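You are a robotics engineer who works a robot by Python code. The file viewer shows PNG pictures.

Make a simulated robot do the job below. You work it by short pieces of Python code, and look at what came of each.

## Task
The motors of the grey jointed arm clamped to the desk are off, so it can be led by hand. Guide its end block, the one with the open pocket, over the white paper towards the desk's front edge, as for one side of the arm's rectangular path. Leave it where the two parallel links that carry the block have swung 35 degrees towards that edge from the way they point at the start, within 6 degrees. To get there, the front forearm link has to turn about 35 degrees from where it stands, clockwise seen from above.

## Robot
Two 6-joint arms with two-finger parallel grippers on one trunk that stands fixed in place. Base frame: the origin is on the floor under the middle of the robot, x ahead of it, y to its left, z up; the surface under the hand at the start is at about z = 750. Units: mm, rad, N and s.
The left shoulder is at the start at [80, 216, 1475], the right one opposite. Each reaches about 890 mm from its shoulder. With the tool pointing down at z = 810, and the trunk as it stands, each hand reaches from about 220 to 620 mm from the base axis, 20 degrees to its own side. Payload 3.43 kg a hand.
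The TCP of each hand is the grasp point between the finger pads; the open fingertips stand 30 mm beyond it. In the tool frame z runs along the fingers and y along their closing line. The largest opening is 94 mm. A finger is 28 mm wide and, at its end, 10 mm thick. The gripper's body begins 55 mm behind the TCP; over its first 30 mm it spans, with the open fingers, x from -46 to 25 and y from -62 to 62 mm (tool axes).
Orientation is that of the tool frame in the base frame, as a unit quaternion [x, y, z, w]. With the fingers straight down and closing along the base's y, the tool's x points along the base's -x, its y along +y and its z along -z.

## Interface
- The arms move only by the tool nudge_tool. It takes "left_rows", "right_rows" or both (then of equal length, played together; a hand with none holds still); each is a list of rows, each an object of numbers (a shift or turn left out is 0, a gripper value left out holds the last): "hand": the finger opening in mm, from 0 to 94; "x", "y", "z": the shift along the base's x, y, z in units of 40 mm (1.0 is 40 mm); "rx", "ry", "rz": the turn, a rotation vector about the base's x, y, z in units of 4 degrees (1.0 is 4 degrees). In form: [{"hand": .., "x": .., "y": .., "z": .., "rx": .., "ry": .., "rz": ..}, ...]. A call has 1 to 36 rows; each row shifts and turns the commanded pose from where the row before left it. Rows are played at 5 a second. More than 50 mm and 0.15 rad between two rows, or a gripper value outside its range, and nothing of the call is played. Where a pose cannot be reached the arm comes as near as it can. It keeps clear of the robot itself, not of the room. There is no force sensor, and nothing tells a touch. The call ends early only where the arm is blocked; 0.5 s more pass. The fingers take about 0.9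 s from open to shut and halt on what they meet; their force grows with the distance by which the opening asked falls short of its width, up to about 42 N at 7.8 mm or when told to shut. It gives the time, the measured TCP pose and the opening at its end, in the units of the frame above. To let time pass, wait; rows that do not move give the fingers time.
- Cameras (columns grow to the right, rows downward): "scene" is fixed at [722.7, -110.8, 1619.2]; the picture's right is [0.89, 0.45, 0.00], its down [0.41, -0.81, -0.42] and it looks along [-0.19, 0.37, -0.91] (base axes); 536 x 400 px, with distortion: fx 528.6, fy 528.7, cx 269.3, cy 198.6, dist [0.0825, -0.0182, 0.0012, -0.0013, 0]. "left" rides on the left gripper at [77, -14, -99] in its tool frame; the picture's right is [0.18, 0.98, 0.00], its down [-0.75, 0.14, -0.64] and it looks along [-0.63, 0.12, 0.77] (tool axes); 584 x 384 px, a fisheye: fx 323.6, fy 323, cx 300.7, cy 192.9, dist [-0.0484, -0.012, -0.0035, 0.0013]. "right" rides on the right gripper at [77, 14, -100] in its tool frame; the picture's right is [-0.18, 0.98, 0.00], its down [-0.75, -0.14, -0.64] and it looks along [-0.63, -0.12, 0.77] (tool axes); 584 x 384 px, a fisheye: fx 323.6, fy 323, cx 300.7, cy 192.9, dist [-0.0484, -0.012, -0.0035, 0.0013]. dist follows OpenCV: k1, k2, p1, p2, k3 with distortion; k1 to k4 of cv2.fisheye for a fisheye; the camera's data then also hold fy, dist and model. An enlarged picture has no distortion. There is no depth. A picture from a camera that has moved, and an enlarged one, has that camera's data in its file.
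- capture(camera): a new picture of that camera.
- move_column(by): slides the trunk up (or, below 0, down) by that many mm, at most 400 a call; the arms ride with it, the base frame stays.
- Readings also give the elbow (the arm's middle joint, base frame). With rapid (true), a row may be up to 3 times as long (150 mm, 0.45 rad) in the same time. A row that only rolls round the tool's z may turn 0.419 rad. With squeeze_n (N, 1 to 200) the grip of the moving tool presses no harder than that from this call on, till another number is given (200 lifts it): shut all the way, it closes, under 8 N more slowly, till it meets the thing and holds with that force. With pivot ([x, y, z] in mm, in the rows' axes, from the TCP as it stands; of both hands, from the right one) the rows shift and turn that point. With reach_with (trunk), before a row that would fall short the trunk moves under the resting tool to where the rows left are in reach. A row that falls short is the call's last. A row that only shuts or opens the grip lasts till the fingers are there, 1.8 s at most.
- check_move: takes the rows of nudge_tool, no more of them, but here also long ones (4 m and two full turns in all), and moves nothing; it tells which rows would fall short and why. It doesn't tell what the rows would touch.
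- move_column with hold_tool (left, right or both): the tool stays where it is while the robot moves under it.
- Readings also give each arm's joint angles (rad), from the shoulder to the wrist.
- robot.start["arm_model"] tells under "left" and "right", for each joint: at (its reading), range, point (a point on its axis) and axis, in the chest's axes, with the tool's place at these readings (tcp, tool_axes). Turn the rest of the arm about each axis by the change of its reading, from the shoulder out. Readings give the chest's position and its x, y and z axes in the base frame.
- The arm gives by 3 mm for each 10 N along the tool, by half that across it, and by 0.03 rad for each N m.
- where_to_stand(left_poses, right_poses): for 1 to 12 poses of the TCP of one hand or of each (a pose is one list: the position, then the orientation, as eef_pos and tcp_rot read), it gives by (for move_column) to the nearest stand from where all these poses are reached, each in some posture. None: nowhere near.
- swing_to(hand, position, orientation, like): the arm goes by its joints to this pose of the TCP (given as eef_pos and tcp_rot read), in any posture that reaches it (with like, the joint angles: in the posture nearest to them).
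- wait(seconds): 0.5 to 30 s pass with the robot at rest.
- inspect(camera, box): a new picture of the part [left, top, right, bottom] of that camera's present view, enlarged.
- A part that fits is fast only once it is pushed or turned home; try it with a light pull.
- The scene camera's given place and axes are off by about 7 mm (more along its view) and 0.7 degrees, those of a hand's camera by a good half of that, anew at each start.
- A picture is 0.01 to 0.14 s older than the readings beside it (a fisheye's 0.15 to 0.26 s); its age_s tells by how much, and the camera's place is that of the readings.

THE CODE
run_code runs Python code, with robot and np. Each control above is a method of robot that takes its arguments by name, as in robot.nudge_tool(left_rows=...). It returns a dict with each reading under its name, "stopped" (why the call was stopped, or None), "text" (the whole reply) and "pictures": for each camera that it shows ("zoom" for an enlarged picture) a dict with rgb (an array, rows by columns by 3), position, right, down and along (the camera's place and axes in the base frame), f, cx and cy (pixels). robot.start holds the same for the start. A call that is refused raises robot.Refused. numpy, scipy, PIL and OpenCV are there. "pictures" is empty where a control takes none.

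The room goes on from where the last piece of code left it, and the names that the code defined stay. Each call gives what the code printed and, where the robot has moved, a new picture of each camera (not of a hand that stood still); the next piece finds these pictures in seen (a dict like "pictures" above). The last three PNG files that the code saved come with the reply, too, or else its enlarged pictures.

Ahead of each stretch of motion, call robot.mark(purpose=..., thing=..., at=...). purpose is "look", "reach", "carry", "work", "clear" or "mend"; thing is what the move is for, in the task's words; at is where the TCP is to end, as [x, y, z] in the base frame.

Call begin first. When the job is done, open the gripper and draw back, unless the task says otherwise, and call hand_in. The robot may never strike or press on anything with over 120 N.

Request:
begin()

```text
The code runs in /workdir/runs/start0.
time: 0.0
left_eef_pos: [424.5, 250.3, 1004.8]
left_tcp_rot: [0.0, 1.0, 0.0, 0.0]
left_width: 94.0
left_joint angles: [0.105, 0.014, 0.0, 1.986, 0.0, -1.998, -0.103]
left_elbow: [122.9, 222.1, 1114.5]
right_eef_pos: [606.3, -176.7, 1007.7]
right_tcp_rot: [0.0, 1.0, 0.0, 0.0]
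right_width: 94.0
right_joint angles: [-0.073, 0.513, 0.0, 1.286, 0.0, -1.799, 0.073]
right_elbow: [290.7, -200.9, 1176.7]
trunk travel left (down, up): [-806.0, 34.0]
chest position: [0.4, -0.5, 1474.4]
chest axes: [[1.0, -0.0002, -0.0002], [0.0002, 1.0, 0.0], [0.0002, 0.0, 1.0]]
at 0 s; pictures: scene, right, left
```

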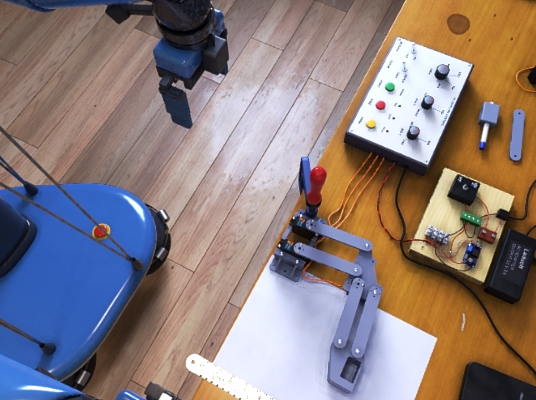

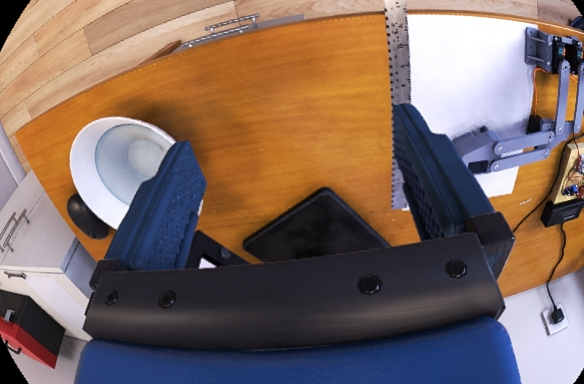

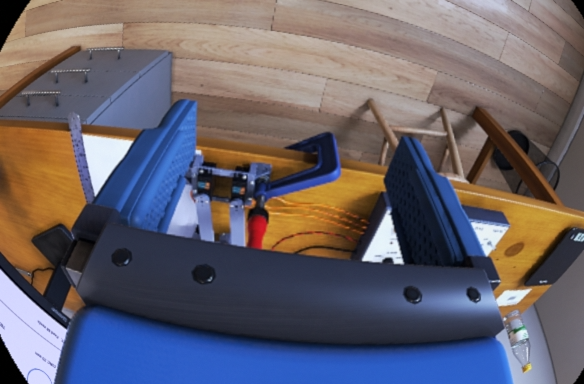

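```python
import numpy as np, cv2
from PIL import Image
print(robot.start.keys())
for k,v in robot.start['pictures'].items():
    print(k,{a:b for a,b in v.items() if a!='rgb'})
z1=robot.inspect(camera='scene',box=[260,190,420,400])
z2=robot.inspect(camera='scene',box=[310,300,400,400])
z3=robot.inspect(camera='scene',box=[270,200,390,320])
for z in (z1,z2,z3):
    print({a:b for a,b in z['pictures']['zoom'].items() if a!='rgb'}, z['pictures']['zoom']['rgb'].shape)
print(robot.start['arm_model'])
```

```text
dict_keys(['stopped', 'text', 'time', 'left_eef_pos', 'left_tcp_rot', 'left_width', 'left_joint angles', 'left_elbow', 'right_eef_pos', 'right_tcp_rot', 'right_width', 'right_joint angles', 'right_elbow', 'trunk travel left (down, up)', 'chest position', 'chest axes', 'pictures', 'arm_model'])
scene {'position': array([ 722.7, -110.8, 1619.2]), 'right': array([0.8917, 0.4525, 0.    ]), 'down': array([ 0.4114, -0.8106, -0.4167]), 'along': array([-0.1886,  0.3716, -0.909 ]), 'f': 528.6, 'cx': 269.3, 'cy': 198.6, 'fy': 528.7, 'dist': array([ 0.0825, -0.0182,  0.0012, -0.0013,  0.    ]), 'model': 'radial', 'age_s': 0.028}
right {'position': array([ 528.7, -162.4, 1107.2]), 'right': array([ 1.845e-01,  9.828e-01, -7.000e-04]), 'down': array([ 0.7548, -0.1413,  0.6405]), 'along': array([ 0.6295, -0.1187, -0.768 ]), 'f': 323.6, 'cx': 300.7, 'cy': 192.9, 'fy': 323.0, 'dist': array([-0.0484, -0.012 , -0.0035,  0.0013]), 'model': 'fisheye', 'age_s': 0.198}
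left {'position': array([ 345.6,  237. , 1104.1]), 'right': array([-1.843e-01,  9.829e-01, -1.000e-04]), 'down': array([0.7529, 0.1412, 0.6428]), 'along': array([ 0.6318,  0.1184, -0.766 ]), 'f': 323.6, 'cx': 300.7, 'cy': 192.9, 'fy': 323.0, 'dist': array([-0.0484, -0.012 , -0.0035,  0.0013]), 'model': 'fisheye', 'age_s': 0.23}
{'position': array([ 722.7, -110.8, 1619.2]), 'right': array([0.8917, 0.4525, 0.    ]), 'down': array([ 0.4114, -0.8106, -0.4167]), 'along': array([-0.1886,  0.3716, -0.909 ]), 'f': 1007.8, 'cx': 133.8, 'cy': 16.3, 'age_s': 0.028} (396, 536, 3)
{'position': array([ 722.7, -110.8, 1619.2]), 'right': array([0.8917, 0.4525, 0.    ]), 'down': array([ 0.4114, -0.8106, -0.4167]), 'along': array([-0.1886,  0.3716, -0.909 ]), 'f': 2128.0, 'cx': -74.6, 'cy': -404.8, 'age_s': 0.028} (396, 536, 3)
{'position': array([ 722.7, -110.8, 1619.2]), 'right': array([0.8917, 0.4525, 0.    ]), 'down': array([ 0.4114, -0.8106, -0.4167]), 'along': array([-0.1886,  0.3716, -0.909 ]), 'f': 1751.3, 'cx': 67.4, 'cy': -4.6, 'age_s': 0.028} (396, 536, 3)
{'left': {'at': [0.10437, 0.01326, 0.0, 1.98549, 0.00035, -1.9984, -0.10367], 'range': [[-1.8675, 1.8675], [-1.15192, 2.16421], [0.0, 0.0], [0.03491, 2.56563], [-2.86234, 2.86234], [-2.00713, 2.00713], [-3.00197, 3.00197]], 'point': [[79.6, 215.6, 102.1], [79.6, 215.6, 0.2], [81.1, 215.8, -108.5], [121.3, 220.0, -361.7], [228.5, 231.2, -353.1], [423.9, 251.6, -263.5], [424.0, 251.6, -333.5]], 'axis': [[-0.0002, 0.0, 1.0], [0.1041, -0.9946, 0.0], [0.0, 0.0, 0.0], [0.1041, -0.9946, 0.0], [-0.9048, -0.0947, -0.4152], [0.104, -0.9946, 0.0004], [-0.0007, 0.0003, 1.0]], 'slides': [False, False, False, False, False, False, False], 'tcp': [424.0, 251.6, -468.5], 'tool_axes': [[-1.0, -0.0005, -0.0007], [-0.0005, 1.0, -0.0003], [0.0007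, -0.0003, -1.0]]}, 'right': {'at': [-0.07348, 0.5133, 0.0, 1.28561, 0.0, -1.79891, 0.07365], 'range': [[-1.8675, 1.8675], [-1.15192, 2.16421], [0.0, 0.0], [0.03491, 2.56563], [-2.86234, 2.86234], [-2.00713, 2.00713], [-3.00197, 3.00197]], 'point': [[79.6, -215.7, 102.1], [79.6, -215.7, 0.2], [132.9, -211.7, -94.5], [289.4, -200.2, -297.3], [396.4, -192.4, -310.4], [606.2, -176.9, -261.5], [606.2, -176.9, -331.5]], 'axis': [[0.0002, 0.0, -1.0], [0.0733, -0.9973, 0.0], [0.0, 0.0, 0.0], [0.0733, -0.9973, 0.0], [0.9714, 0.0714, 0.2263], [0.0733, -0.9973, 0.0], [0.0002, 0.0, -1.0]], 'slides': [False, False, False, False, False, False, False], 'tcp': [606.2, -176.9, -466.5], 'tool_axes': [[-1.0, 0.0002, -0.0002], [0.0002, 1.0, 0.0], [0.0002, 0.0, -1.0]]}}
at 0 s; pictures: 002_zoom.png, 003_zoom.png, 004_zoom.png
```

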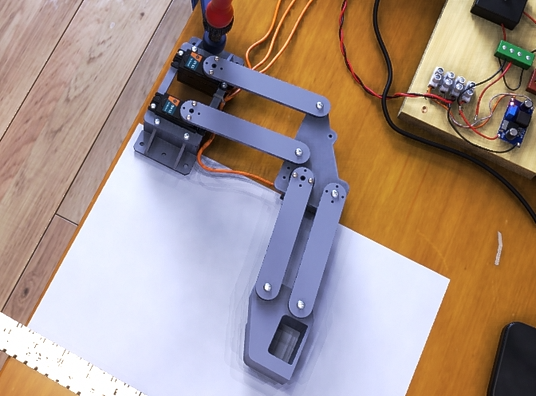

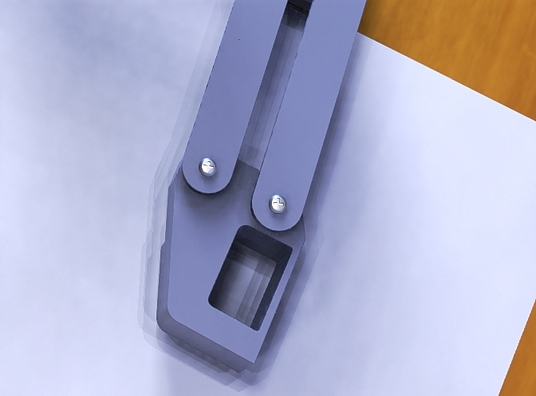

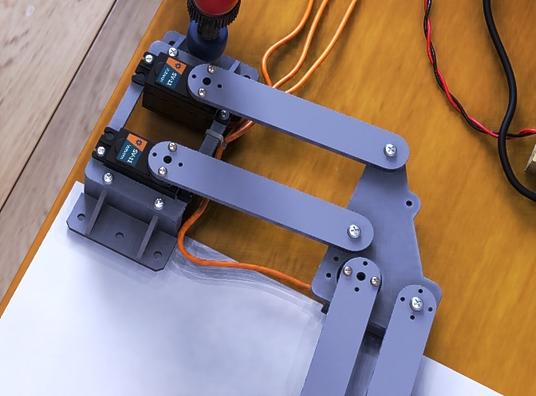

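```python
r1=robot.inspect(camera='right',box=[440,10,584,200])
r2=robot.inspect(camera='right',box=[445,105,565,195])
l1=robot.inspect(camera='left',box=[170,130,290,260])
for z in (r1,r2,l1):
    print({a:b for a,b in z['pictures']['zoom'].items() if a!='rgb'}, z['pictures']['zoom']['rgb'].shape)
```

```text
{'position': array([ 528.7, -162.4, 1107.2]), 'right': array([ 1.845e-01,  9.828e-01, -7.000e-04]), 'down': array([ 0.7548, -0.1413,  0.6405]), 'along': array([ 0.6295, -0.1187, -0.768 ]), 'f': 268.2, 'cx': 8.7, 'cy': 574.9, 'age_s': 0.198} (584, 584, 3)
{'position': array([ 528.7, -162.4, 1107.2]), 'right': array([ 1.845e-01,  9.828e-01, -7.000e-04]), 'down': array([ 0.7548, -0.1413,  0.6405]), 'along': array([ 0.6295, -0.1187, -0.768 ]), 'f': 805.9, 'cx': -390.1, 'cy': 450.4, 'age_s': 0.198} (584, 584, 3)
{'position': array([ 345.6,  237. , 1104.1]), 'right': array([-1.843e-01,  9.829e-01, -1.000e-04]), 'down': array([0.7529, 0.1412, 0.6428]), 'along': array([ 0.6318,  0.1184, -0.766 ]), 'f': 1335.2, 'cx': 607.3, 'cy': 281.9, 'age_s': 0.23} (584, 584, 3)
at 0 s; pictures: 005_zoom.png, 006_zoom.png, 007_zoom.png
```

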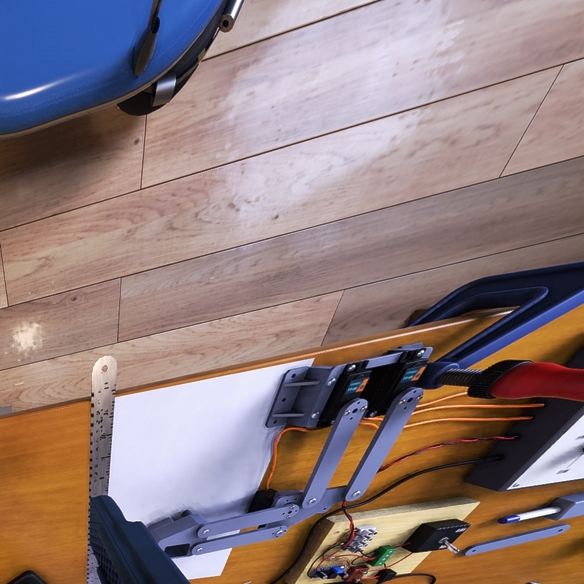

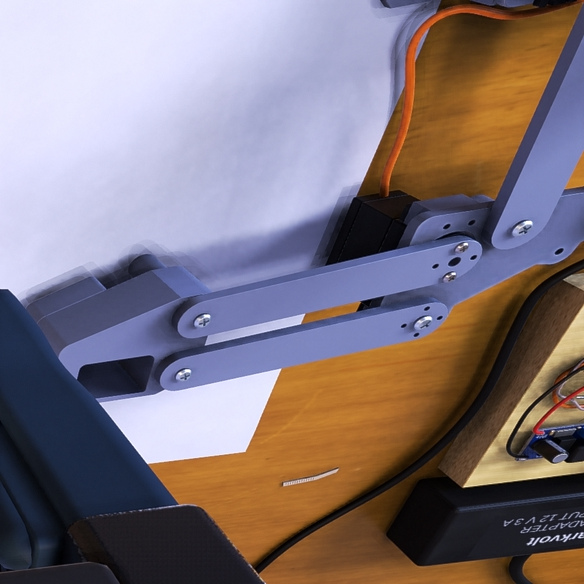

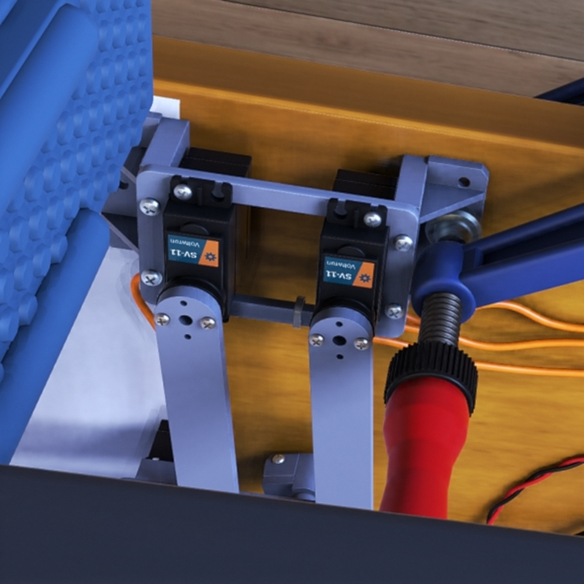

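```python
def ray(p,u,v):
    d=p['along']+p['right']*(u-p['cx'])/p['f']+p['down']*(v-p['cy'])/p['f']
    return np.array(p['position'],float),d/np.linalg.norm(d)
def tri(*rs):
    A=np.zeros((3,3));b=np.zeros(3)
    for o,d in rs:
        M=np.eye(3)-np.outer(d,d);A+=M;b+=M@o
    X=np.linalg.solve(A,b)
    return X,[round(float(np.linalg.norm(np.cross(X-o,d))),1) for o,d in rs]
def onz(r,z):
    o,d=r;return o+d*(z-o[2])/d[2]
Z=lambda r:r['pictures']['zoom']
np.set_printoptions(precision=1,suppress=True)
pts={
'wristF':[(z2,208,167),(r2,203,321)],
'wristB':[(z2,278,204),(r2,183,375)],
'elbowF':[(z3,361,277),(r2,455,262)],
'elbowB':[(z3,417,303),(r2,424,323)],
'upperA_end':[(z3,355,231),(r2,523,228)],
'upperB_end':[(z3,391,151),(r1,356,493)],
'shA':[(z3,168,160),(l1,186,320),(r1,355,410)],
'shB':[(z3,207,82),(l1,339,341),(r1,411,397)],
'papercorner':[(z1,449,279),(r2,246,452)],
}
for k,v in pts.items():
    print(k,tri(*[ray(Z(a),u,w) for a,u,w in v]))
print(tri(ray(Z(z3),168,160),ray(Z(l1),186,320)),tri(ray(Z(r1),355,410),ray(Z(l1),186,320)))
```

```text
wristF (array([755.7,  60.1, 799.4]), [1.0, 1.0])
wristB (array([784.7,  59.3, 799.3]), [1.2, 1.2])
elbowF (array([745.7, 155.5, 798.5]), [0.4, 0.4])
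elbowB (array([774.7, 155.3, 799.5]), [0.7, 0.7])
upperA_end (array([734.2, 175.4, 798.6]), [0.4, 0.4])
upperB_end (array([733.7, 222.2, 797.3]), [0.1, 0.1])
shA (array([635.7, 163.5, 801.1]), [3.4, 3.1, 0.7])
shB (array([634.8, 209.8, 801.1]), [3.7, 2.8, 2.0])
papercorner (array([892.6, 146.8, 747.2]), [1.2, 1.2])
(array([636.1, 163.5, 801.2]), [3.2, 3.2]) (array([633.9, 161.3, 802.2]), [0.8, 0.8])
at 0 s; pictures: none, as the robot has not moved
```

```python
z4=robot.inspect(camera='scene',box=[318,340,374,398])
r3=robot.inspect(camera='right',box=[448,118,510,180])
for z in (z4,r3):
    print({a:b for a,b in Z(z).items() if a!='rgb'}, Z(z)['rgb'].shape)
for n,(u,v) in dict(a=(182,163),b=(168,203),c=(167,312),d=(256,362),e=(304,240),f=(303,222),p1=(240,225),p2=(292,249),p3=(257,330),p4=(208,303)).items():
    print(n,onz(ray(Z(z2),u,v),795))
for n,(u,v) in dict(edge1=(140,125),edge2=(28,325),pc=(449,279),pe=(408,395),rul=(0,312),rul2=(145,395)).items():
    print(n,onz(ray(Z(z1),u,v),748))
```

```text
{'position': array([ 722.7, -110.8, 1619.2]), 'right': array([0.9, 0.5, 0. ]), 'down': array([ 0.4, -0.8, -0.4]), 'along': array([-0.2,  0.4, -0.9]), 'f': 3681.8, 'cx': -261.5, 'cy': -975.7, 'age_s': 0.028} (396, 536, 3)
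{'position': array([ 528.7, -162.4, 1107.2]), 'right': array([ 0.2,  1. , -0. ]), 'down': array([ 0.8, -0.1,  0.6]), 'along': array([ 0.6, -0.1, -0.8]), 'f': 1899.9, 'cx': -942.4, 'cy': 606.7, 'age_s': 0.198} (584, 584, 3)
a [745.9  58.8 795. ]
b [747.2  42.9 795. ]
c [762.9   7.  795. ]
d [799.1   5.8 795. ]
e [798.1  53.6 795. ]
f [795.2  59.5 795. ]
p1 [774.6  47.8 795. ]
p2 [795.4  48.6 795. ]
p3 [795.   16.2 795. ]
p4 [775.1  16.7 795. ]
edge1 [596.  151.3 748. ]
edge2 [591.4 -47.1 748. ]
pc [891.8 147.6 748. ]
pe [893.2  44.6 748. ]
rul [565.3 -48.6 748. ]
rul2 [703.  -51.9 748. ]
at 0 s; pictures: 008_zoom.png, 009_zoom.png
```

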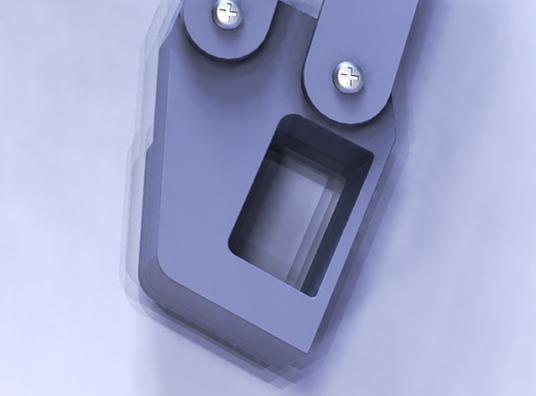

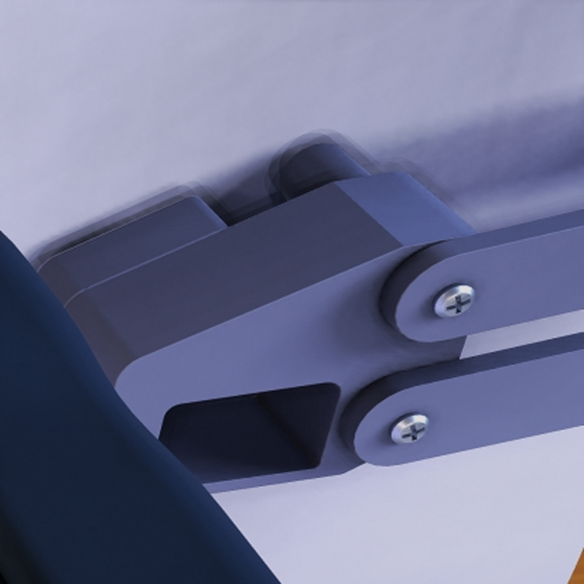

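```python
from scipy.spatial.transform import Rotation as R
np.set_printoptions(precision=3,suppress=True)
q0=R.from_quat([0,1,0,0])
q=(R.from_euler('z',90,degrees=True)*q0).as_quat()
print(q,R.from_quat(q).as_matrix())
poses=[[773,42,890,*q],[773,42,795,*q],[716,53,795,*q],[716,53,900,*q]]
poses=[[float(a) for a in p] for p in poses]
print(robot.where_to_stand(right_poses=poses)['text'])
print(robot.where_to_stand(left_poses=poses)['text'])
print(robot.check_move(right_rows=[dict(x=(773-606.3)/40,y=(42+176.7)/40,z=(890-1007.7)/40,rz=22.5),dict(z=-95/40),dict(x=-57/40,y=11/40)])['text'])
s=robot.start['pictures']['scene']['rgb']
Image.fromarray(s).resize((1072,800),Image.LANCZOS).save('s.png')
```

```text
[-0.707  0.707  0.     0.   ] [[-0. -1.  0.]
 [-1.  0.  0.]
 [-0.  0. -1.]]
by: None
by: None
right hand would fall short: row 1, 2, 3 (row 1: the arm is stretched; short by 174.0 mm and 0.908 rad; no clear posture reaches the last pose from here; with reach_with the robot looks for a place from which the rows are in reach)
at 0 s; pictures: scene, s.png
```

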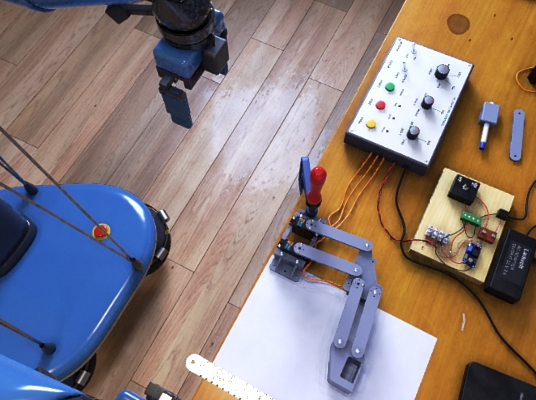

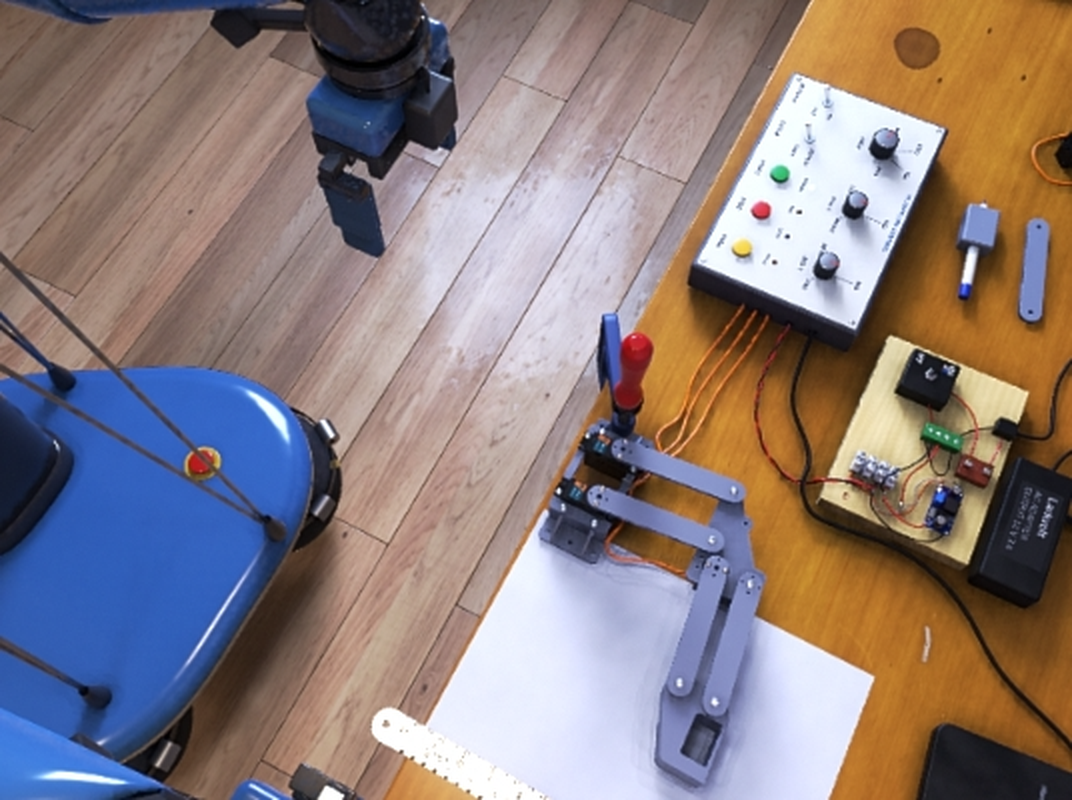

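```python
np.set_printoptions(precision=1,suppress=True)
def below(r,xy):
    o,d=r; t=np.dot(np.array(xy)-o[:2],d[:2])/np.dot(d[:2],d[:2]); return o+t*d
print('corner b',tri(ray(Z(r3),402,245),ray(Z(z4),169,66)))
print('pocket',tri(ray(Z(r3),339,381),ray(Z(z4),284,110)), tri(ray(Z(r3),320,468),ray(Z(z4),377,151)), tri(ray(Z(r3),168,406),ray(Z(z4),225,249)))
print('screws',tri(ray(Z(r3),457,303),ray(Z(z4),228,13)), tri(ray(Z(r3),412,430),ray(Z(z4),349,77)))
for zt in (792,):
    b=onz(ray(Z(r3),402,245),zt);print('b',b,'bottom',below(ray(Z(r3),335,182),b[:2]))
    c=onz(ray(Z(r3),133,358),zt);print('c',c,'bottom',below(ray(Z(r3),80,291),c[:2]), below(ray(Z(r3),50,255),c[:2]))
    print('far corner bottom',onz(ray(Z(r3),407,172),below(ray(Z(r3),335,182),b[:2])[2]))
    print('between links',onz(ray(Z(r3),462,350),zt),onz(ray(Z(z4),300,10),zt))
    print('caster',onz(ray(Z(r3),305,165),752))
    for n,(u,v) in dict(a=(171,30),b=(169,66),c=(158,260),c2=(175,283),d=(308,353),e=(396,133),f=(392,100)).items():
        print(n,onz(ray(Z(z4),u,v),zt))

AM=robot.start['arm_model']['right']
def fk(qj,chest=np.array([0.4,-0.5,1474.4]),full=False):
    Rm=np.eye(3);t=np.zeros(3);P=[]
    for i in range(7):
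        p=np.array(AM['point'][i]);a=np.array(AM['axis'][i])
        P.append(Rm@p+t+chest)
        if np.linalg.norm(a)<.5: continue
        Ri=R.from_rotvec(a/np.linalg.norm(a)*(qj[i]-AM['at'][i])).as_matrix()
        t=Rm@(p-Ri@p)+t;Rm=Rm@Ri
    out=(Rm@np.array(AM['tcp'])+t+chest, Rm@np.array(AM['tool_axes']).T)
    return out+(P,) if full else out
from scipy.optimize import least_squares
def ik(p,M,dz,q0):
    ch=np.array([0.4,-0.5,1474.4+dz]);idx=[0,1,3,4,5,6]
    lo=[AM['range'][i][0] for i in idx];hi=[AM['range'][i][1] for i in idx]
    def f(x):
        qq=np.zeros(7);qq[idx]=x;a,B=fk(qq,ch)
        return np.r_[a-p,200*R.from_matrix(B@M.T).as_rotvec()]
    s=least_squares(f,np.array(q0)[idx],bounds=(lo,hi));qq=np.zeros(7);qq[idx]=s.x
    return qq,np.linalg.norm(s.fun)
def ori(yaw,tilt,pitch=0):
    # fingers lean toward azimuth 90-yaw, camera on the upper side
    h=np.array([np.sin(np.radians(yaw)),np.cos(np.radians(yaw)),0]);t=np.radians(tilt)
    z=h*np.sin(t)+np.array([0,0,-np.cos(t)]);x=h*np.cos(t)+np.array([0,0,np.sin(t)])
    M=np.c_[x,np.cross(z,x),z]
    return R.from_rotvec([0,-np.radians(pitch),0]).as_matrix()@M
np.set_printoptions(precision=2,suppress=True)
for yaw,tilt,pitch in [(15,45,0),(15,50,5),(20,45,0),(20,45,5),(25,45,0),(30,45,0),(10,45,10)]:
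  for dz in (-350,-400):
    M=ori(yaw,tilt,pitch)
    qq,e=ik(np.array([768,25,795.]),M,dz,[-0.3,1.2,0,0.6,0.5,-1.3,1.5])
    P=fk(qq,np.array([0.4,-0.5,1474.4+dz]),True)[2]
    print(yaw,tilt,pitch,dz,qq,round(e,1),'reach',round(np.linalg.norm(P[5]-P[1])),'elbow',P[3].round())
```

```text
corner b (array([747.1,  48.1, 793.5]), [2.4, 2.4])
pocket (array([775.4,  47.8, 792.7]), [1.5, 1.5]) (array([796.8,  48.9, 792.9]), [1.5, 1.5]) (array([775.4,  15.7, 792.9]), [1.2, 1.2])
screws (array([755.8,  60.1, 799.8]), [1.1, 1.1]) (array([784.6,  59.5, 799.9]), [1.1, 1.1])
b [746.9  51.3 792. ] bottom [746.7  51.5 767.4]
c [763.6   6.3 792. ] bottom [763.5   6.4 766.7] [763.6   6.3 751.7]
far corner bottom [747.   64.8 767.4]
between links [773.4  68.7 792. ] [769.3  70.4 792. ]
caster [751.4  54.2 752. ]
a [745.8  53.6 792. ]
b [748.5  46.4 792. ]
c [763.    8.4 792. ]
c2 [768.1   5.7 792. ]
d [799.1   5.6 792. ]
e [798.3  55.8 792. ]
f [794.8  61.8 792. ]
15 45 0 -350 [-0.15  1.17  0.    0.28  0.77 -1.19  1.78] 0.0 reach 684 elbow [ 424. -163. 1016.]
15 45 0 -400 [-0.15  1.09  0.    0.6   0.72 -1.37  1.95] 0.0 reach 672 elbow [ 415. -164.  940.]
15 50 5 -350 [-0.14  1.    0.    0.57  0.84 -1.21  1.77] 0.0 reach 673 elbow [ 402. -171.  959.]
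15 50 5 -400 [-0.14  0.99  0.    0.75  0.8  -1.32  1.9 ] 0.0 reach 660 elbow [ 400. -171.  906.]
20 45 0 -350 [-0.16  1.02  0.    0.58  0.71 -1.24  1.97] 0.0 reach 673 elbow [ 404. -163.  967.]
20 45 0 -400 [-0.16  1.02  0.    0.74  0.68 -1.36  2.08] 0.0 reach 661 elbow [ 404. -163.  916.]
20 45 5 -350 [-0.17  0.94  0.    0.72  0.7  -1.22  1.96] 0.0 reach 662 elbow [ 391. -164.  942.]
20 45 5 -400 [-0.17  0.96  0.    0.85  0.67 -1.33  2.05] 0.0 reach 650 elbow [ 393. -164.  896.]
25 45 0 -350 [-0.17  0.95  0.    0.72  0.66 -1.23  2.1 ] 0.0 reach 663 elbow [ 392. -162.  944.]
25 45 0 -400 [-0.17  0.97  0.    0.85  0.64 -1.35  2.19] 0.0 reach 650 elbow [ 394. -161.  899.]
30 45 0 -350 [-0.19  0.9   0.    0.82  0.61 -1.22  2.21] 0.0 reach 653 elbow [ 382. -159.  928.]
30 45 0 -400 [-0.19  0.92  0.    0.94  0.59 -1.33  2.29] 0.0 reach 641 elbow [ 386. -159.  885.]
10 45 10 -350 [-0.15  1.01  0.    0.57  0.76 -1.23  1.69] 0.0 reach 673 elbow [ 404. -166.  965.]
10 45 10 -400 [-0.15  1.01  0.    0.74  0.73 -1.35  1.81] 0.0 reach 661 elbow [ 403. -166.  913.]
at 0 s; pictures: none, as the robot has not moved
```

```python
Mg=ori(18,50); qg=R.from_matrix(Mg).as_quat()
G=np.array([768.7,21.5,790.]); PRE=G-75*Mg[:,2]
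print(Mg,PRE)
def rows_between(p0,M0,p1,M1,n,hand=None):
    rv=R.from_matrix(M1@M0.T).as_rotvec(); u=np.linspace(0,1,n+1); s=0.5*u+0.5*(3*u**2-2*u**3); out=[]
    for ds in np.diff(s):
        d=(np.array(p1)-p0)*ds/40; r=np.degrees(rv*ds)/4
        row=dict(x=d[0],y=d[1],z=d[2],rx=r[0],ry=r[1],rz=r[2])
        if hand is not None: row['hand']=hand
        out.append({k:float(v) for k,v in row.items()})
    return out
p0=np.array(robot.start['right_eef_pos']);M0=R.from_quat(robot.start['right_tcp_rot']).as_matrix()
seed=[-0.17,0.95,0,0.72,0.66,-1.23,2.1]
for P1 in ([650,-134,957],[675,-100,975],[685,-85,990]):
    for dz in (0,-200,-400):
        qq,e=ik(np.array(P1,float),Mg,dz,seed);P=fk(qq,np.array([0.4,-0.5,1474.4+dz]),True)[2]
        print(P1,dz,qq,round(e,1),round(np.linalg.norm(P[5]-P[1])),P[3].round())
for p in (PRE,G,G+[-56.5,11.4,0]):
    qq,e=ik(p,Mg,-400,seed);P=fk(qq,np.array([0.4,-0.5,1074.4]),True)[2]
    print(p,qq,round(e,1),round(np.linalg.norm(P[5]-P[1])),P[3].round(),P[5].round())
print(robot.where_to_stand(right_poses=[[float(a) for a in [*p,*qg]] for p in (PRE,G,G+[-56.5,11.4,0])])['text'])
P1=np.array([675,-100,975.])
rows1=rows_between(p0,M0,P1,Mg,19)
print(robot.check_move(right_rows=rows1)['text'])
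# clamp frame and stool
def rayraw(p,u,v):
    K=np.array([[p['f'],0,p['cx']],[0,p['fy'],p['cy']],[0,0,1]]);pt=np.array([[[u,v]]],float)
    n=(cv2.fisheye.undistortPoints(pt,K,np.array(p['dist'])) if p['model']=='fisheye' else cv2.undistortPoints(pt,K,np.array(p['dist'])))[0,0]
    d=p['along']+p['right']*n[0]+p['down']*n[1];return np.array(p['position'],float),d/np.linalg.norm(d)
S=robot.start['pictures']
print('clamp',tri(rayraw(S['scene'],304,159),rayraw(S['left'],335,175)))
print('stool foot',onz(rayraw(S['left'],370,100),0),onz(rayraw(S['left'],443,108),0),onz(rayraw(S['left'],478,108),0))
print('base front',onz(rayraw(S['scene'],155,235),300))
```

```text
[[ 0.2   0.95  0.24]
 [ 0.61 -0.31  0.73]
 [ 0.77  0.   -0.64]] [750.95 -33.14 838.21]
[650, -134, 957] 0 [ 0.13  0.55  0.    0.83  0.89 -1.31  1.54] 0.0 652 [ 299. -244. 1185.]
[650, -134, 957] -200 [ 0.13  0.56  0.    1.46  0.86 -1.72  2.03] 0.0 558 [ 301. -245.  986.]
[650, -134, 957] -400 [ 0.13  0.85  0.    1.61  0.97 -2.    2.4 ] 0.0 526 [ 375. -254.  865.]
[675, -100, 975] 0 [ 0.06  0.63  0.    0.76  0.89 -1.26  1.59] 0.0 660 [ 322. -231. 1203.]
[675, -100, 975] -200 [ 0.06  0.63  0.    1.38  0.84 -1.67  2.07] 0.0 573 [ 324. -231. 1005.]
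[675, -100, 975] -400 [ 0.06  0.93  0.    1.5   0.92 -1.94  2.4 ] 0.0 548 [ 393. -235.  889.]
[685, -85, 990] 0 [ 0.03  0.65  0.    0.76  0.89 -1.25  1.63] 0.0 659 [ 329. -224. 1209.]
[685, -85, 990] -200 [ 0.03  0.67  0.    1.35  0.83 -1.66  2.09] 0.0 577 [ 335. -224. 1015.]
[685, -85, 990] -400 [ 0.03  0.98  0.    1.45  0.9  -1.93  2.41] 0.0 559 [ 402. -227.  905.]
[750.95 -33.14 838.21] [-0.05  0.94  0.    1.    0.8  -1.55  2.09] 0.0 632 [ 393. -199.  890.] [ 702. -183.  970.]
[768.7  21.5 790. ] [-0.14  1.01  0.    0.7   0.79 -1.33  1.98] 0.0 664 [ 404. -171.  913.] [ 720. -128.  922.]
[712.2  32.9 790. ] [-0.17  0.78  0.    1.15  0.75 -1.47  2.16] 0.0 612 [ 358. -169.  844.] [ 664. -116.  922.]
by: -500.0
every row is in reach
clamp (array([570.3 , 323.47, 789.73]), [2.1, 2.1])
stool foot [762.   578.62   0.  ] [716.08 884.12   0.  ] [ 666.44 1047.3     0.  ]
base front [227.04 197.04 300.  ]
at 0 s; pictures: scene
```

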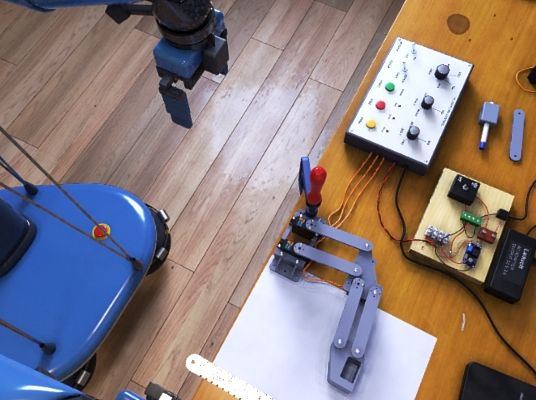

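```python
robot.mark(purpose='reach',thing='end block of the grey arm',at=[float(a) for a in G])
a=robot.nudge_tool(right_rows=rows1);print(a['text'])
if a['stopped'] is None:
    a=robot.move_column(by=-400,hold_tool='right');print(a['text'])
```

```text
time: 4.2
left_eef_pos: [424.6, 250.3, 1004.6]
left_tcp_rot: [0.0, 1.0, 0.0, 0.0]
left_width: 94.0
left_joint angles: [0.105, 0.014, 0.0, 1.984, 0.0, -1.997, -0.103]
left_elbow: [122.9, 222.1, 1114.5]
right_eef_pos: [675.2, -100.4, 974.5]
right_tcp_rot: [0.732, 0.533, 0.343, -0.25]
right_width: 94.0
right_joint angles: [0.065, 0.628, 0.0, 0.75, 0.897, -1.257, 1.581]
right_elbow: [320.1, -231.9, 1204.3]
right joints allow a turn about the tool's z of: [1.396, -4.538]
trunk travel left (down, up): [-806.0, 34.0]
chest position: [0.2, -0.5, 1474.4]
chest axes: [[1.0, 0.0, -0.0001], [0.0, 1.0, 0.0], [0.0001, 0.0, 1.0]]
time: 10.7
left_eef_pos: [424.7, 252.4, 606.5]
left_tcp_rot: [0.0, 1.0, 0.0, 0.0]
left_width: 94.0
left_joint angles: [0.105, 0.014, 0.0, 1.988, 0.0, -2.0, -0.105]
left_elbow: [120.6, 219.6, 712.8]
right_eef_pos: [675.6, -99.9, 975.0]
right_tcp_rot: [0.732, 0.533, 0.343, -0.248]
right_width: 94.0
right_joint angles: [0.063, 0.935, 0.0, 1.501, 0.925, -1.944, 2.398]
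right_elbow: [394.5, -237.7, 889.4]
trunk travel left (down, up): [-406.0, 434.0]
chest position: [-0.1, 0.7, 1075.7]
chest axes: [[1.0, 0.0, -0.0004], [0.0, 1.0, 0.0], [0.0004, 0.0, 1.0]]
at 11 s; pictures: scene, right, left
```

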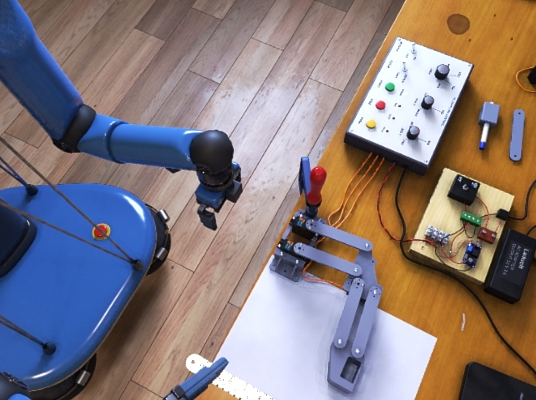

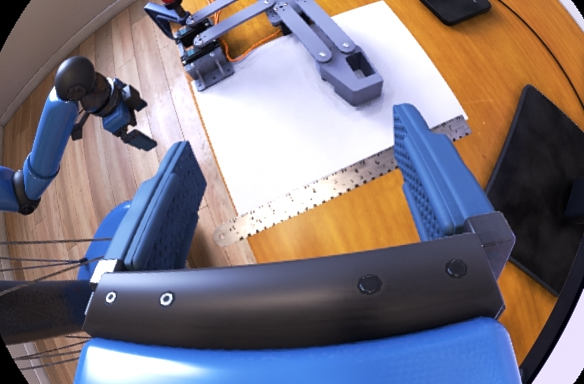

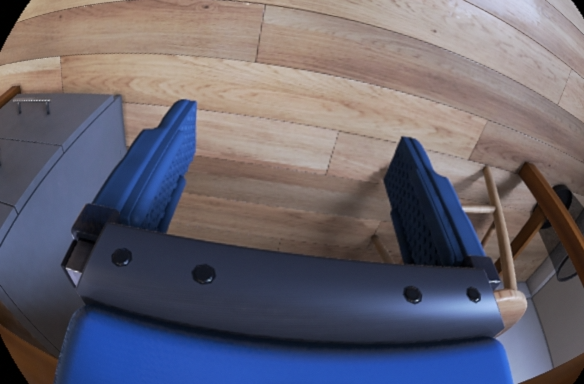

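```python
r4=robot.inspect(camera='right',box=[255,0,400,120])
print({a:b for a,b in Z(r4).items() if a!='rgb'})
c1=seen['right']
Image.fromarray(c1['rgb']).resize((1168,768),Image.LANCZOS).save('r.png')
Image.fromarray(Z(r4)['rgb']).save('r4.png')
Image.fromarray(S['left']['rgb']).resize((1168,768),Image.LANCZOS).save('l.png')
print(onz(rayraw(c1,527,85),755),onz(rayraw(c1,486,190),755),onz(rayraw(c1,560,295),755))
print(onz(rayraw(S['right'],326,188),755),onz(rayraw(S['right'],245,245),755))
```

```text
{'position': array([ 680.9, -131.4, 1099.2]), 'right': array([ 0.9 , -0.41, -0.14]), 'down': array([-0.43, -0.89, -0.17]), 'along': array([-0.05,  0.21, -0.98]), 'f': 1075.0, 'cx': 179.0, 'cy': 810.0, 'age_s': 0.206}
[1009.19  -58.51  755.  ] [ 856.58 -148.93  755.  ] [ 910.11 -328.08  755.  ]
[ 815.1 -180.3  755. ] [ 912.36 -329.84  755.  ]
at 11 s; pictures: r.png, r4.png, l.png
```

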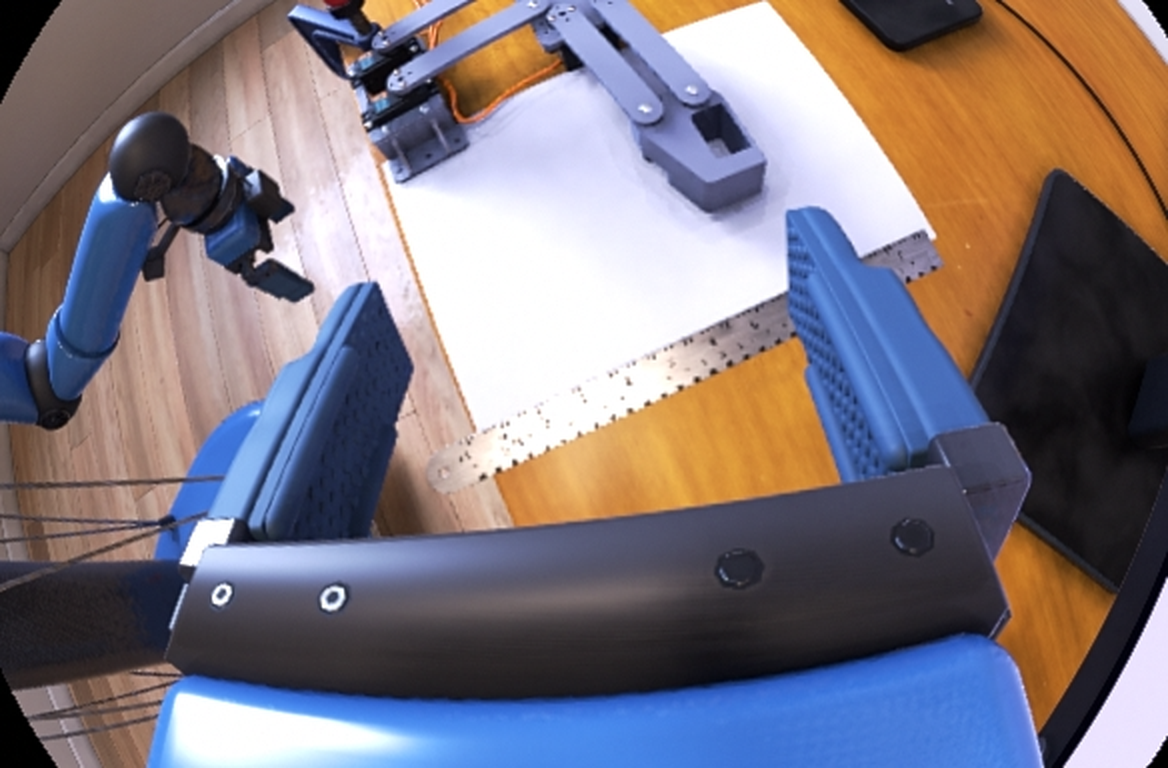

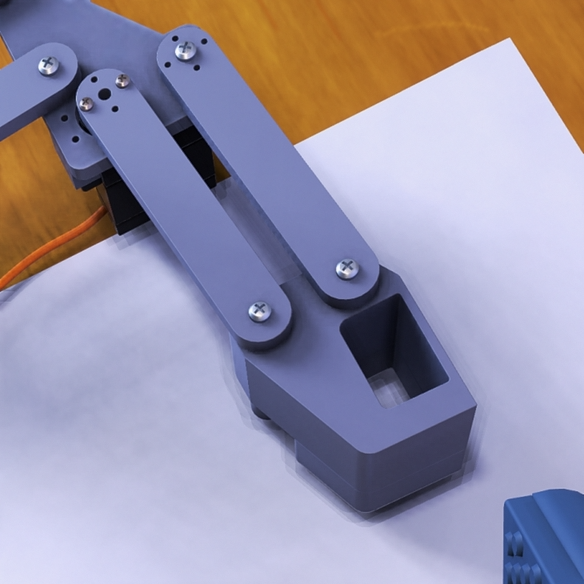

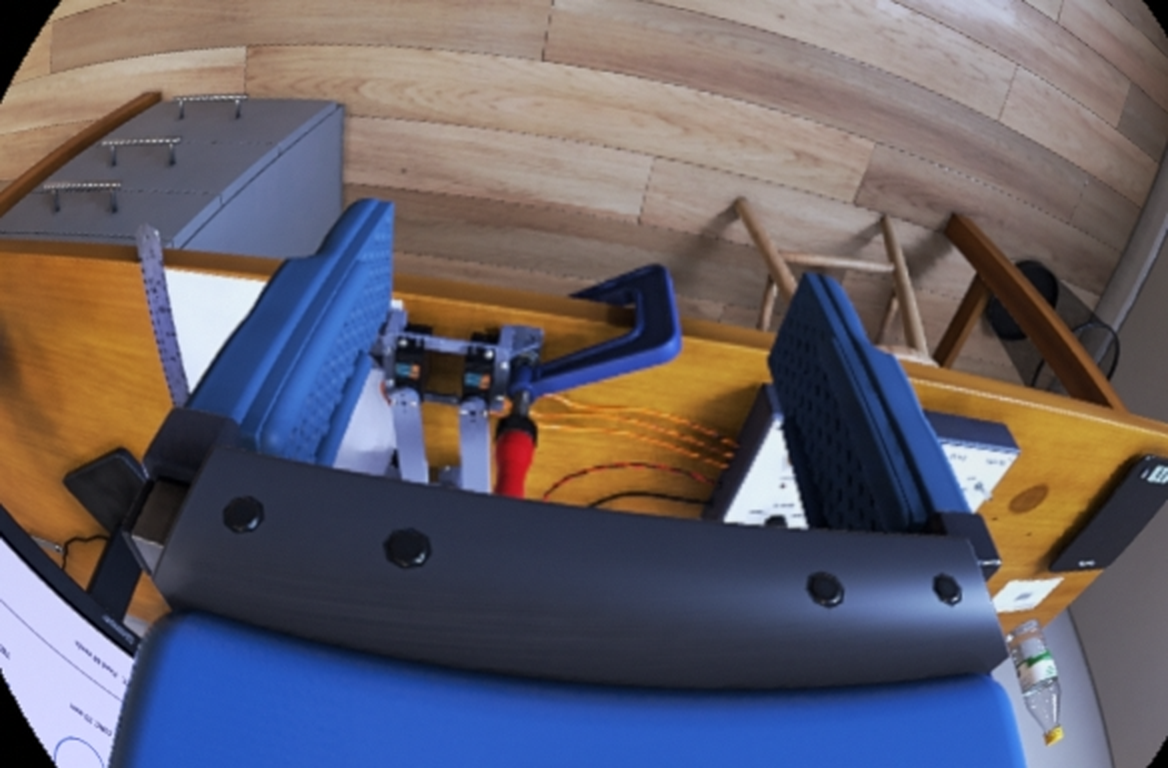

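```python
def plane(r1_,r2_):
    n=np.cross(r1_[1],r2_[1]);n/=np.linalg.norm(n);return n,n@r1_[0]
ra=[rayraw(c1,583,253),rayraw(c1,521,368)]; la=[rayraw(S['left'],1,253),rayraw(S['left'],69,322)]
n1,d1=plane(*ra);n2,d2=plane(*la)
E=[]
for o,d in ra: E.append(o+d*(d2-n2@o)/(n2@d))
for o,d in la: E.append(o+d*(d1-n1@o)/(n1@d))
print(np.array(E))
u=E[0]-E[1];u[2]=0;u/=np.linalg.norm(u);nn=np.array([-u[1],u[0],0])
for p in ([702,-183,970],[720,-128,922],[627,-249,1107],G,PRE,PRE-100*Mg[:,2]): print(p,(np.array(p)-E[1])@nn)
print('wristF',tri(ray(Z(r4),260,312),ray(Z(z4),228,13),ray(Z(r3),457,303)))
print('wristB',tri(ray(Z(r4),347,268),ray(Z(z4),349,77),ray(Z(r3),412,430)))
print('elbowF',tri(ray(Z(r4),104,94),ray(Z(z3),361,277),ray(Z(r2),455,262)))
print('elbowB',tri(ray(Z(r4),185,50),ray(Z(z3),417,303),ray(Z(r2),424,323)))
print('corner d',tri(ray(Z(r4),476,405),ray(Z(z4),308,353)))
print('corner b',tri(ray(Z(r4),246,360),ray(Z(r3),402,245)))
print('paper',tri(ray(Z(r4),510,38),ray(Z(z1),449,279),ray(Z(r2),246,452)))
```

```text
[[ 855.44 -233.1   894.95]
 [ 766.04 -286.26  891.18]
 [ 779.92 -278.01  891.77]
 [ 972.56 -163.47  899.88]]
[702, -183, 970] 121.48443091863909
[720, -128, 922] 159.55952556815276
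[627, -249, 1107] 103.08576661542529
[768.7  21.5 790. ] 263.17070916754494
[750.95 -33.14 838.21] 225.2781765443786
[ 727.27 -106.    902.49] 174.75479971349014
wristF (array([753.7 ,  59.9 , 801.66]), [3.0, 1.5, 2.3])
wristB (array([782.62,  59.53, 801.54]), [3.0, 1.3, 2.5])
elbowF (array([743.42, 154.66, 801.4 ]), [3.4, 2.0, 2.1])
elbowB (array([772.43, 154.75, 801.91]), [3.3, 1.6, 2.3])
corner d (array([798.15,   6.9 , 789.93]), [1.5, 1.5])
corner b (array([740.44,  46.68, 801.85]), [1.7, 1.7])
paper (array([891.04, 147.11, 748.24]), [2.6, 0.8, 2.4])
at 11 s; pictures: none, as the robot has not moved
```

```python
def cur(a): return np.array(a['right_eef_pos']),R.from_quat(a['right_tcp_rot']).as_matrix()
p,M=cur(a)
rows=rows_between(p,M,PRE,Mg,8)
print(robot.check_move(right_rows=rows)['text'])
a=robot.nudge_tool(right_rows=rows);print(a['text'])
c2=robot.capture(camera='right')['pictures']['right']
r5=robot.inspect(camera='right',box=[160,0,440,260])
print({a_:b for a_,b in Z(r5).items() if a_!='rgb'})
```

```text
every row is in reach
time: 12.7
left_eef_pos: [424.5, 250.3, 606.0]
left_tcp_rot: [0.0, 1.0, 0.0, 0.0]
left_width: 94.0
left_joint angles: [0.105, 0.014, 0.0, 1.984, 0.0, -1.998, -0.105]
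left_elbow: [120.6, 219.6, 712.8]
right_eef_pos: [750.9, -32.5, 837.6]
right_tcp_rot: [0.735, 0.532, 0.339, -0.25]
right_width: 94.0
right_joint angles: [-0.054, 0.937, 0.0, 1.005, 0.796, -1.553, 2.093]
right_elbow: [395.7, -198.4, 889.0]
right joints allow a turn about the tool's z of: [0.873, -5.061]
trunk travel left (down, up): [-406.0, 434.0]
chest position: [-0.1, 0.8, 1075.7]
chest axes: [[1.0, 0.0, -0.0004], [0.0, 1.0, -0.0001], [0.0004, 0.0001, 1.0]]
{'position': array([756.6, -64.9, 962.6]), 'right': array([ 0.9 , -0.42, -0.15]), 'down': array([-0.44, -0.88, -0.16]), 'along': array([-0.06,  0.21, -0.98]), 'f': 521.2, 'cx': 293.7, 'cy': 434.0, 'age_s': 0.21}
at 13 s; pictures: scene, right, 024_zoom.png
```

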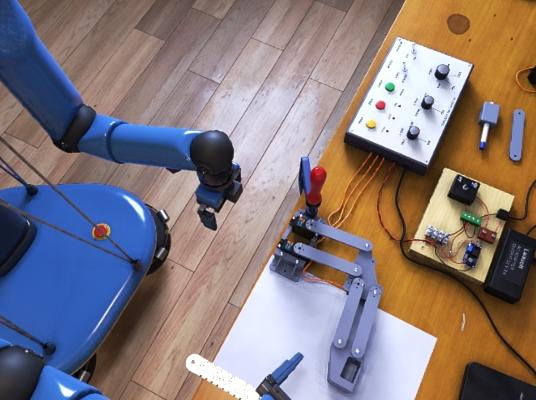

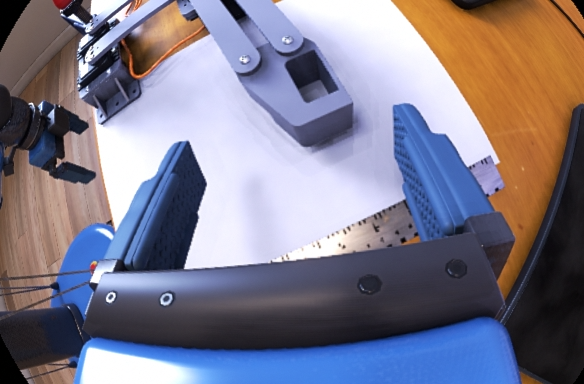

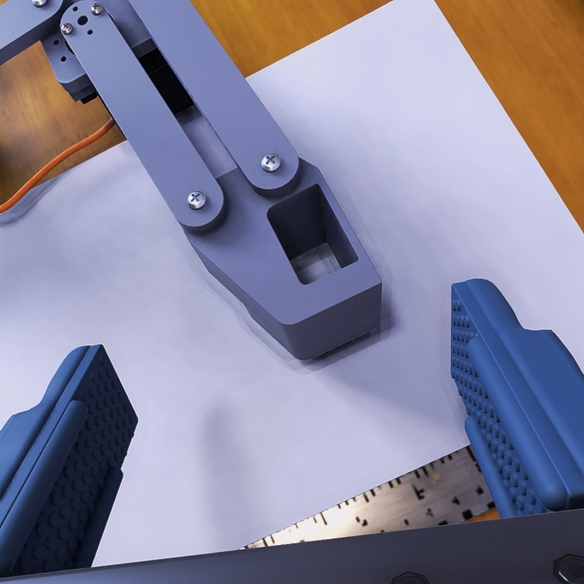

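```python
for n,o in dict(wristF=[(r5,197,200),(r4,260,312),(z4,228,13)],wristB=[(r5,270,162),(r4,347,268),(z4,349,77)],elbowF=[(r5,82,20),(r4,104,94),(z3,361,277)],d=[(r5,382,282),(r4,476,405),(z4,308,353)],paper=[(r4,510,38),(z1,449,279)]).items():
    rs=[ray(Z(x),u_,v_) for x,u_,v_ in o]
    print(n,'hand2',tri(*rs[:2]),'all',tri(*rs))
for zz in (799.5,802):
    print(zz,[onz(ray(Z(r5),u_,v_),zz) for u_,v_ in ((197,200),(270,162),(82,20))])
print('d',onz(ray(Z(r5),382,282),793),'b',onz(ray(Z(r5),213,276),793))
p,M=cur(a)
def proj(pic,X):
    d=np.array(X)-pic['position'];return np.array([pic['cx']+pic['f']*(d@pic['right'])/(d@pic['along']),pic['cy']+pic['f']*(d@pic['down'])/(d@pic['along'])])
im=Z(r5)['rgb'].copy()
for sy in (-47,47):
    for sx in (-14,14):
        X=p+M@np.array([sx,sy,30]);uv=proj(Z(r5),X);print(sx,sy,X,uv);cv2.circle(im,tuple(int(k) for k in uv),3,(255,0,0),-1)
        X=G+Mg@np.array([sx,sy,30]);uv=proj(Z(r5),X);cv2.circle(im,tuple(int(k) for k in uv),3,(0,255,0),-1)
Image.fromarray(im).save('o.png')
```

```text
wristF hand2 (array([750.72,  60.55, 801.91]), [0.3, 0.3]) all (array([752.25,  61.03, 801.06]), [1.7, 1.2, 2.9])
wristB hand2 (array([779.4 ,  59.88, 802.67]), [0.5, 0.5]) all (array([781.25,  61.04, 800.53]), [1.8, 1.1, 2.8])
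elbowF hand2 (array([740.6 , 157.79, 800.08]), [0.2, 0.2]) all (array([742.09, 155.  , 802.31]), [1.5, 1.9, 3.3])
d hand2 (array([793.23,   2.74, 800.26]), [0.5, 0.5]) all (array([797.39,   6.89, 789.54]), [1.6, 1.2, 2.1])
paper hand2 (array([890.86, 148.78, 747.1 ]), [1.4, 1.4]) all (array([890.86, 148.78, 747.1 ]), [1.4, 1.4])
799.5 [array([750.51,  62.03, 799.5 ]), array([779.57,  61.76, 799.5 ]), array([740.42, 158.31, 799.5 ])]
802 [array([750.61,  60.08, 802.  ]), array([779.22,  59.82, 802.  ]), array([740.67, 154.89, 802.  ])]
d [794.95   5.21 793.  ] b [743.59  36.47 793.  ]
-14 -47 [710.31  -4.7  807.86] [156.69 408.41]
14 -47 [716.04  12.44 829.25] [122.12 331.58]
-14 47 [799.69 -33.78 807.23] [456.63 361.14]
14 47 [805.42 -16.64 828.61] [457.77 272.01]
at 13 s; pictures: o.png
```

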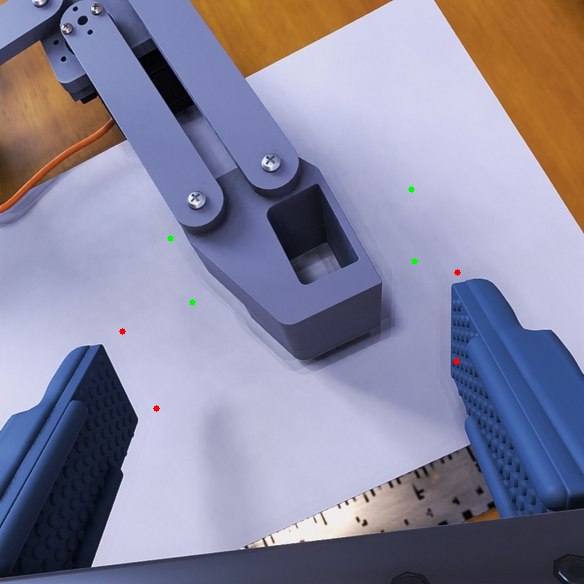

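```python
G=np.array([768.2,22.5,790.])
robot.mark(purpose='reach',thing='end block of the grey arm',at=[float(k) for k in G])
p,M=cur(a)
a=robot.nudge_tool(right_rows=rows_between(p,M,G,Mg,7));print(a['text'])
r6=robot.inspect(camera='right',box=[150,0,450,280])
z5=robot.inspect(camera='scene',box=[290,270,410,400])
```

```text
time: 14.7
left_eef_pos: [424.4, 250.2, 606.1]
left_tcp_rot: [0.0, 1.0, 0.0, 0.0]
left_width: 94.0
left_joint angles: [0.105, 0.014, 0.0, 1.984, 0.0, -1.998, -0.105]
left_elbow: [120.6, 219.6, 712.8]
right_eef_pos: [767.7, 19.9, 790.7]
right_tcp_rot: [0.734, 0.531, 0.343, -0.249]
right_width: 94.0
right_joint angles: [-0.136, 0.998, 0.0, 0.728, 0.789, -1.337, 1.991]
right_elbow: [402.2, -170.9, 909.0]
right joints allow a turn about the tool's z of: [0.873, -4.887]
trunk travel left (down, up): [-406.0, 434.0]
chest position: [-0.2, 0.6, 1075.7]
chest axes: [[1.0, 0.0, -0.0003], [0.0, 1.0, 0.0001], [0.0003, -0.0001, 1.0]]
at 15 s; pictures: scene, right, 027_zoom.png, 028_zoom.png
```

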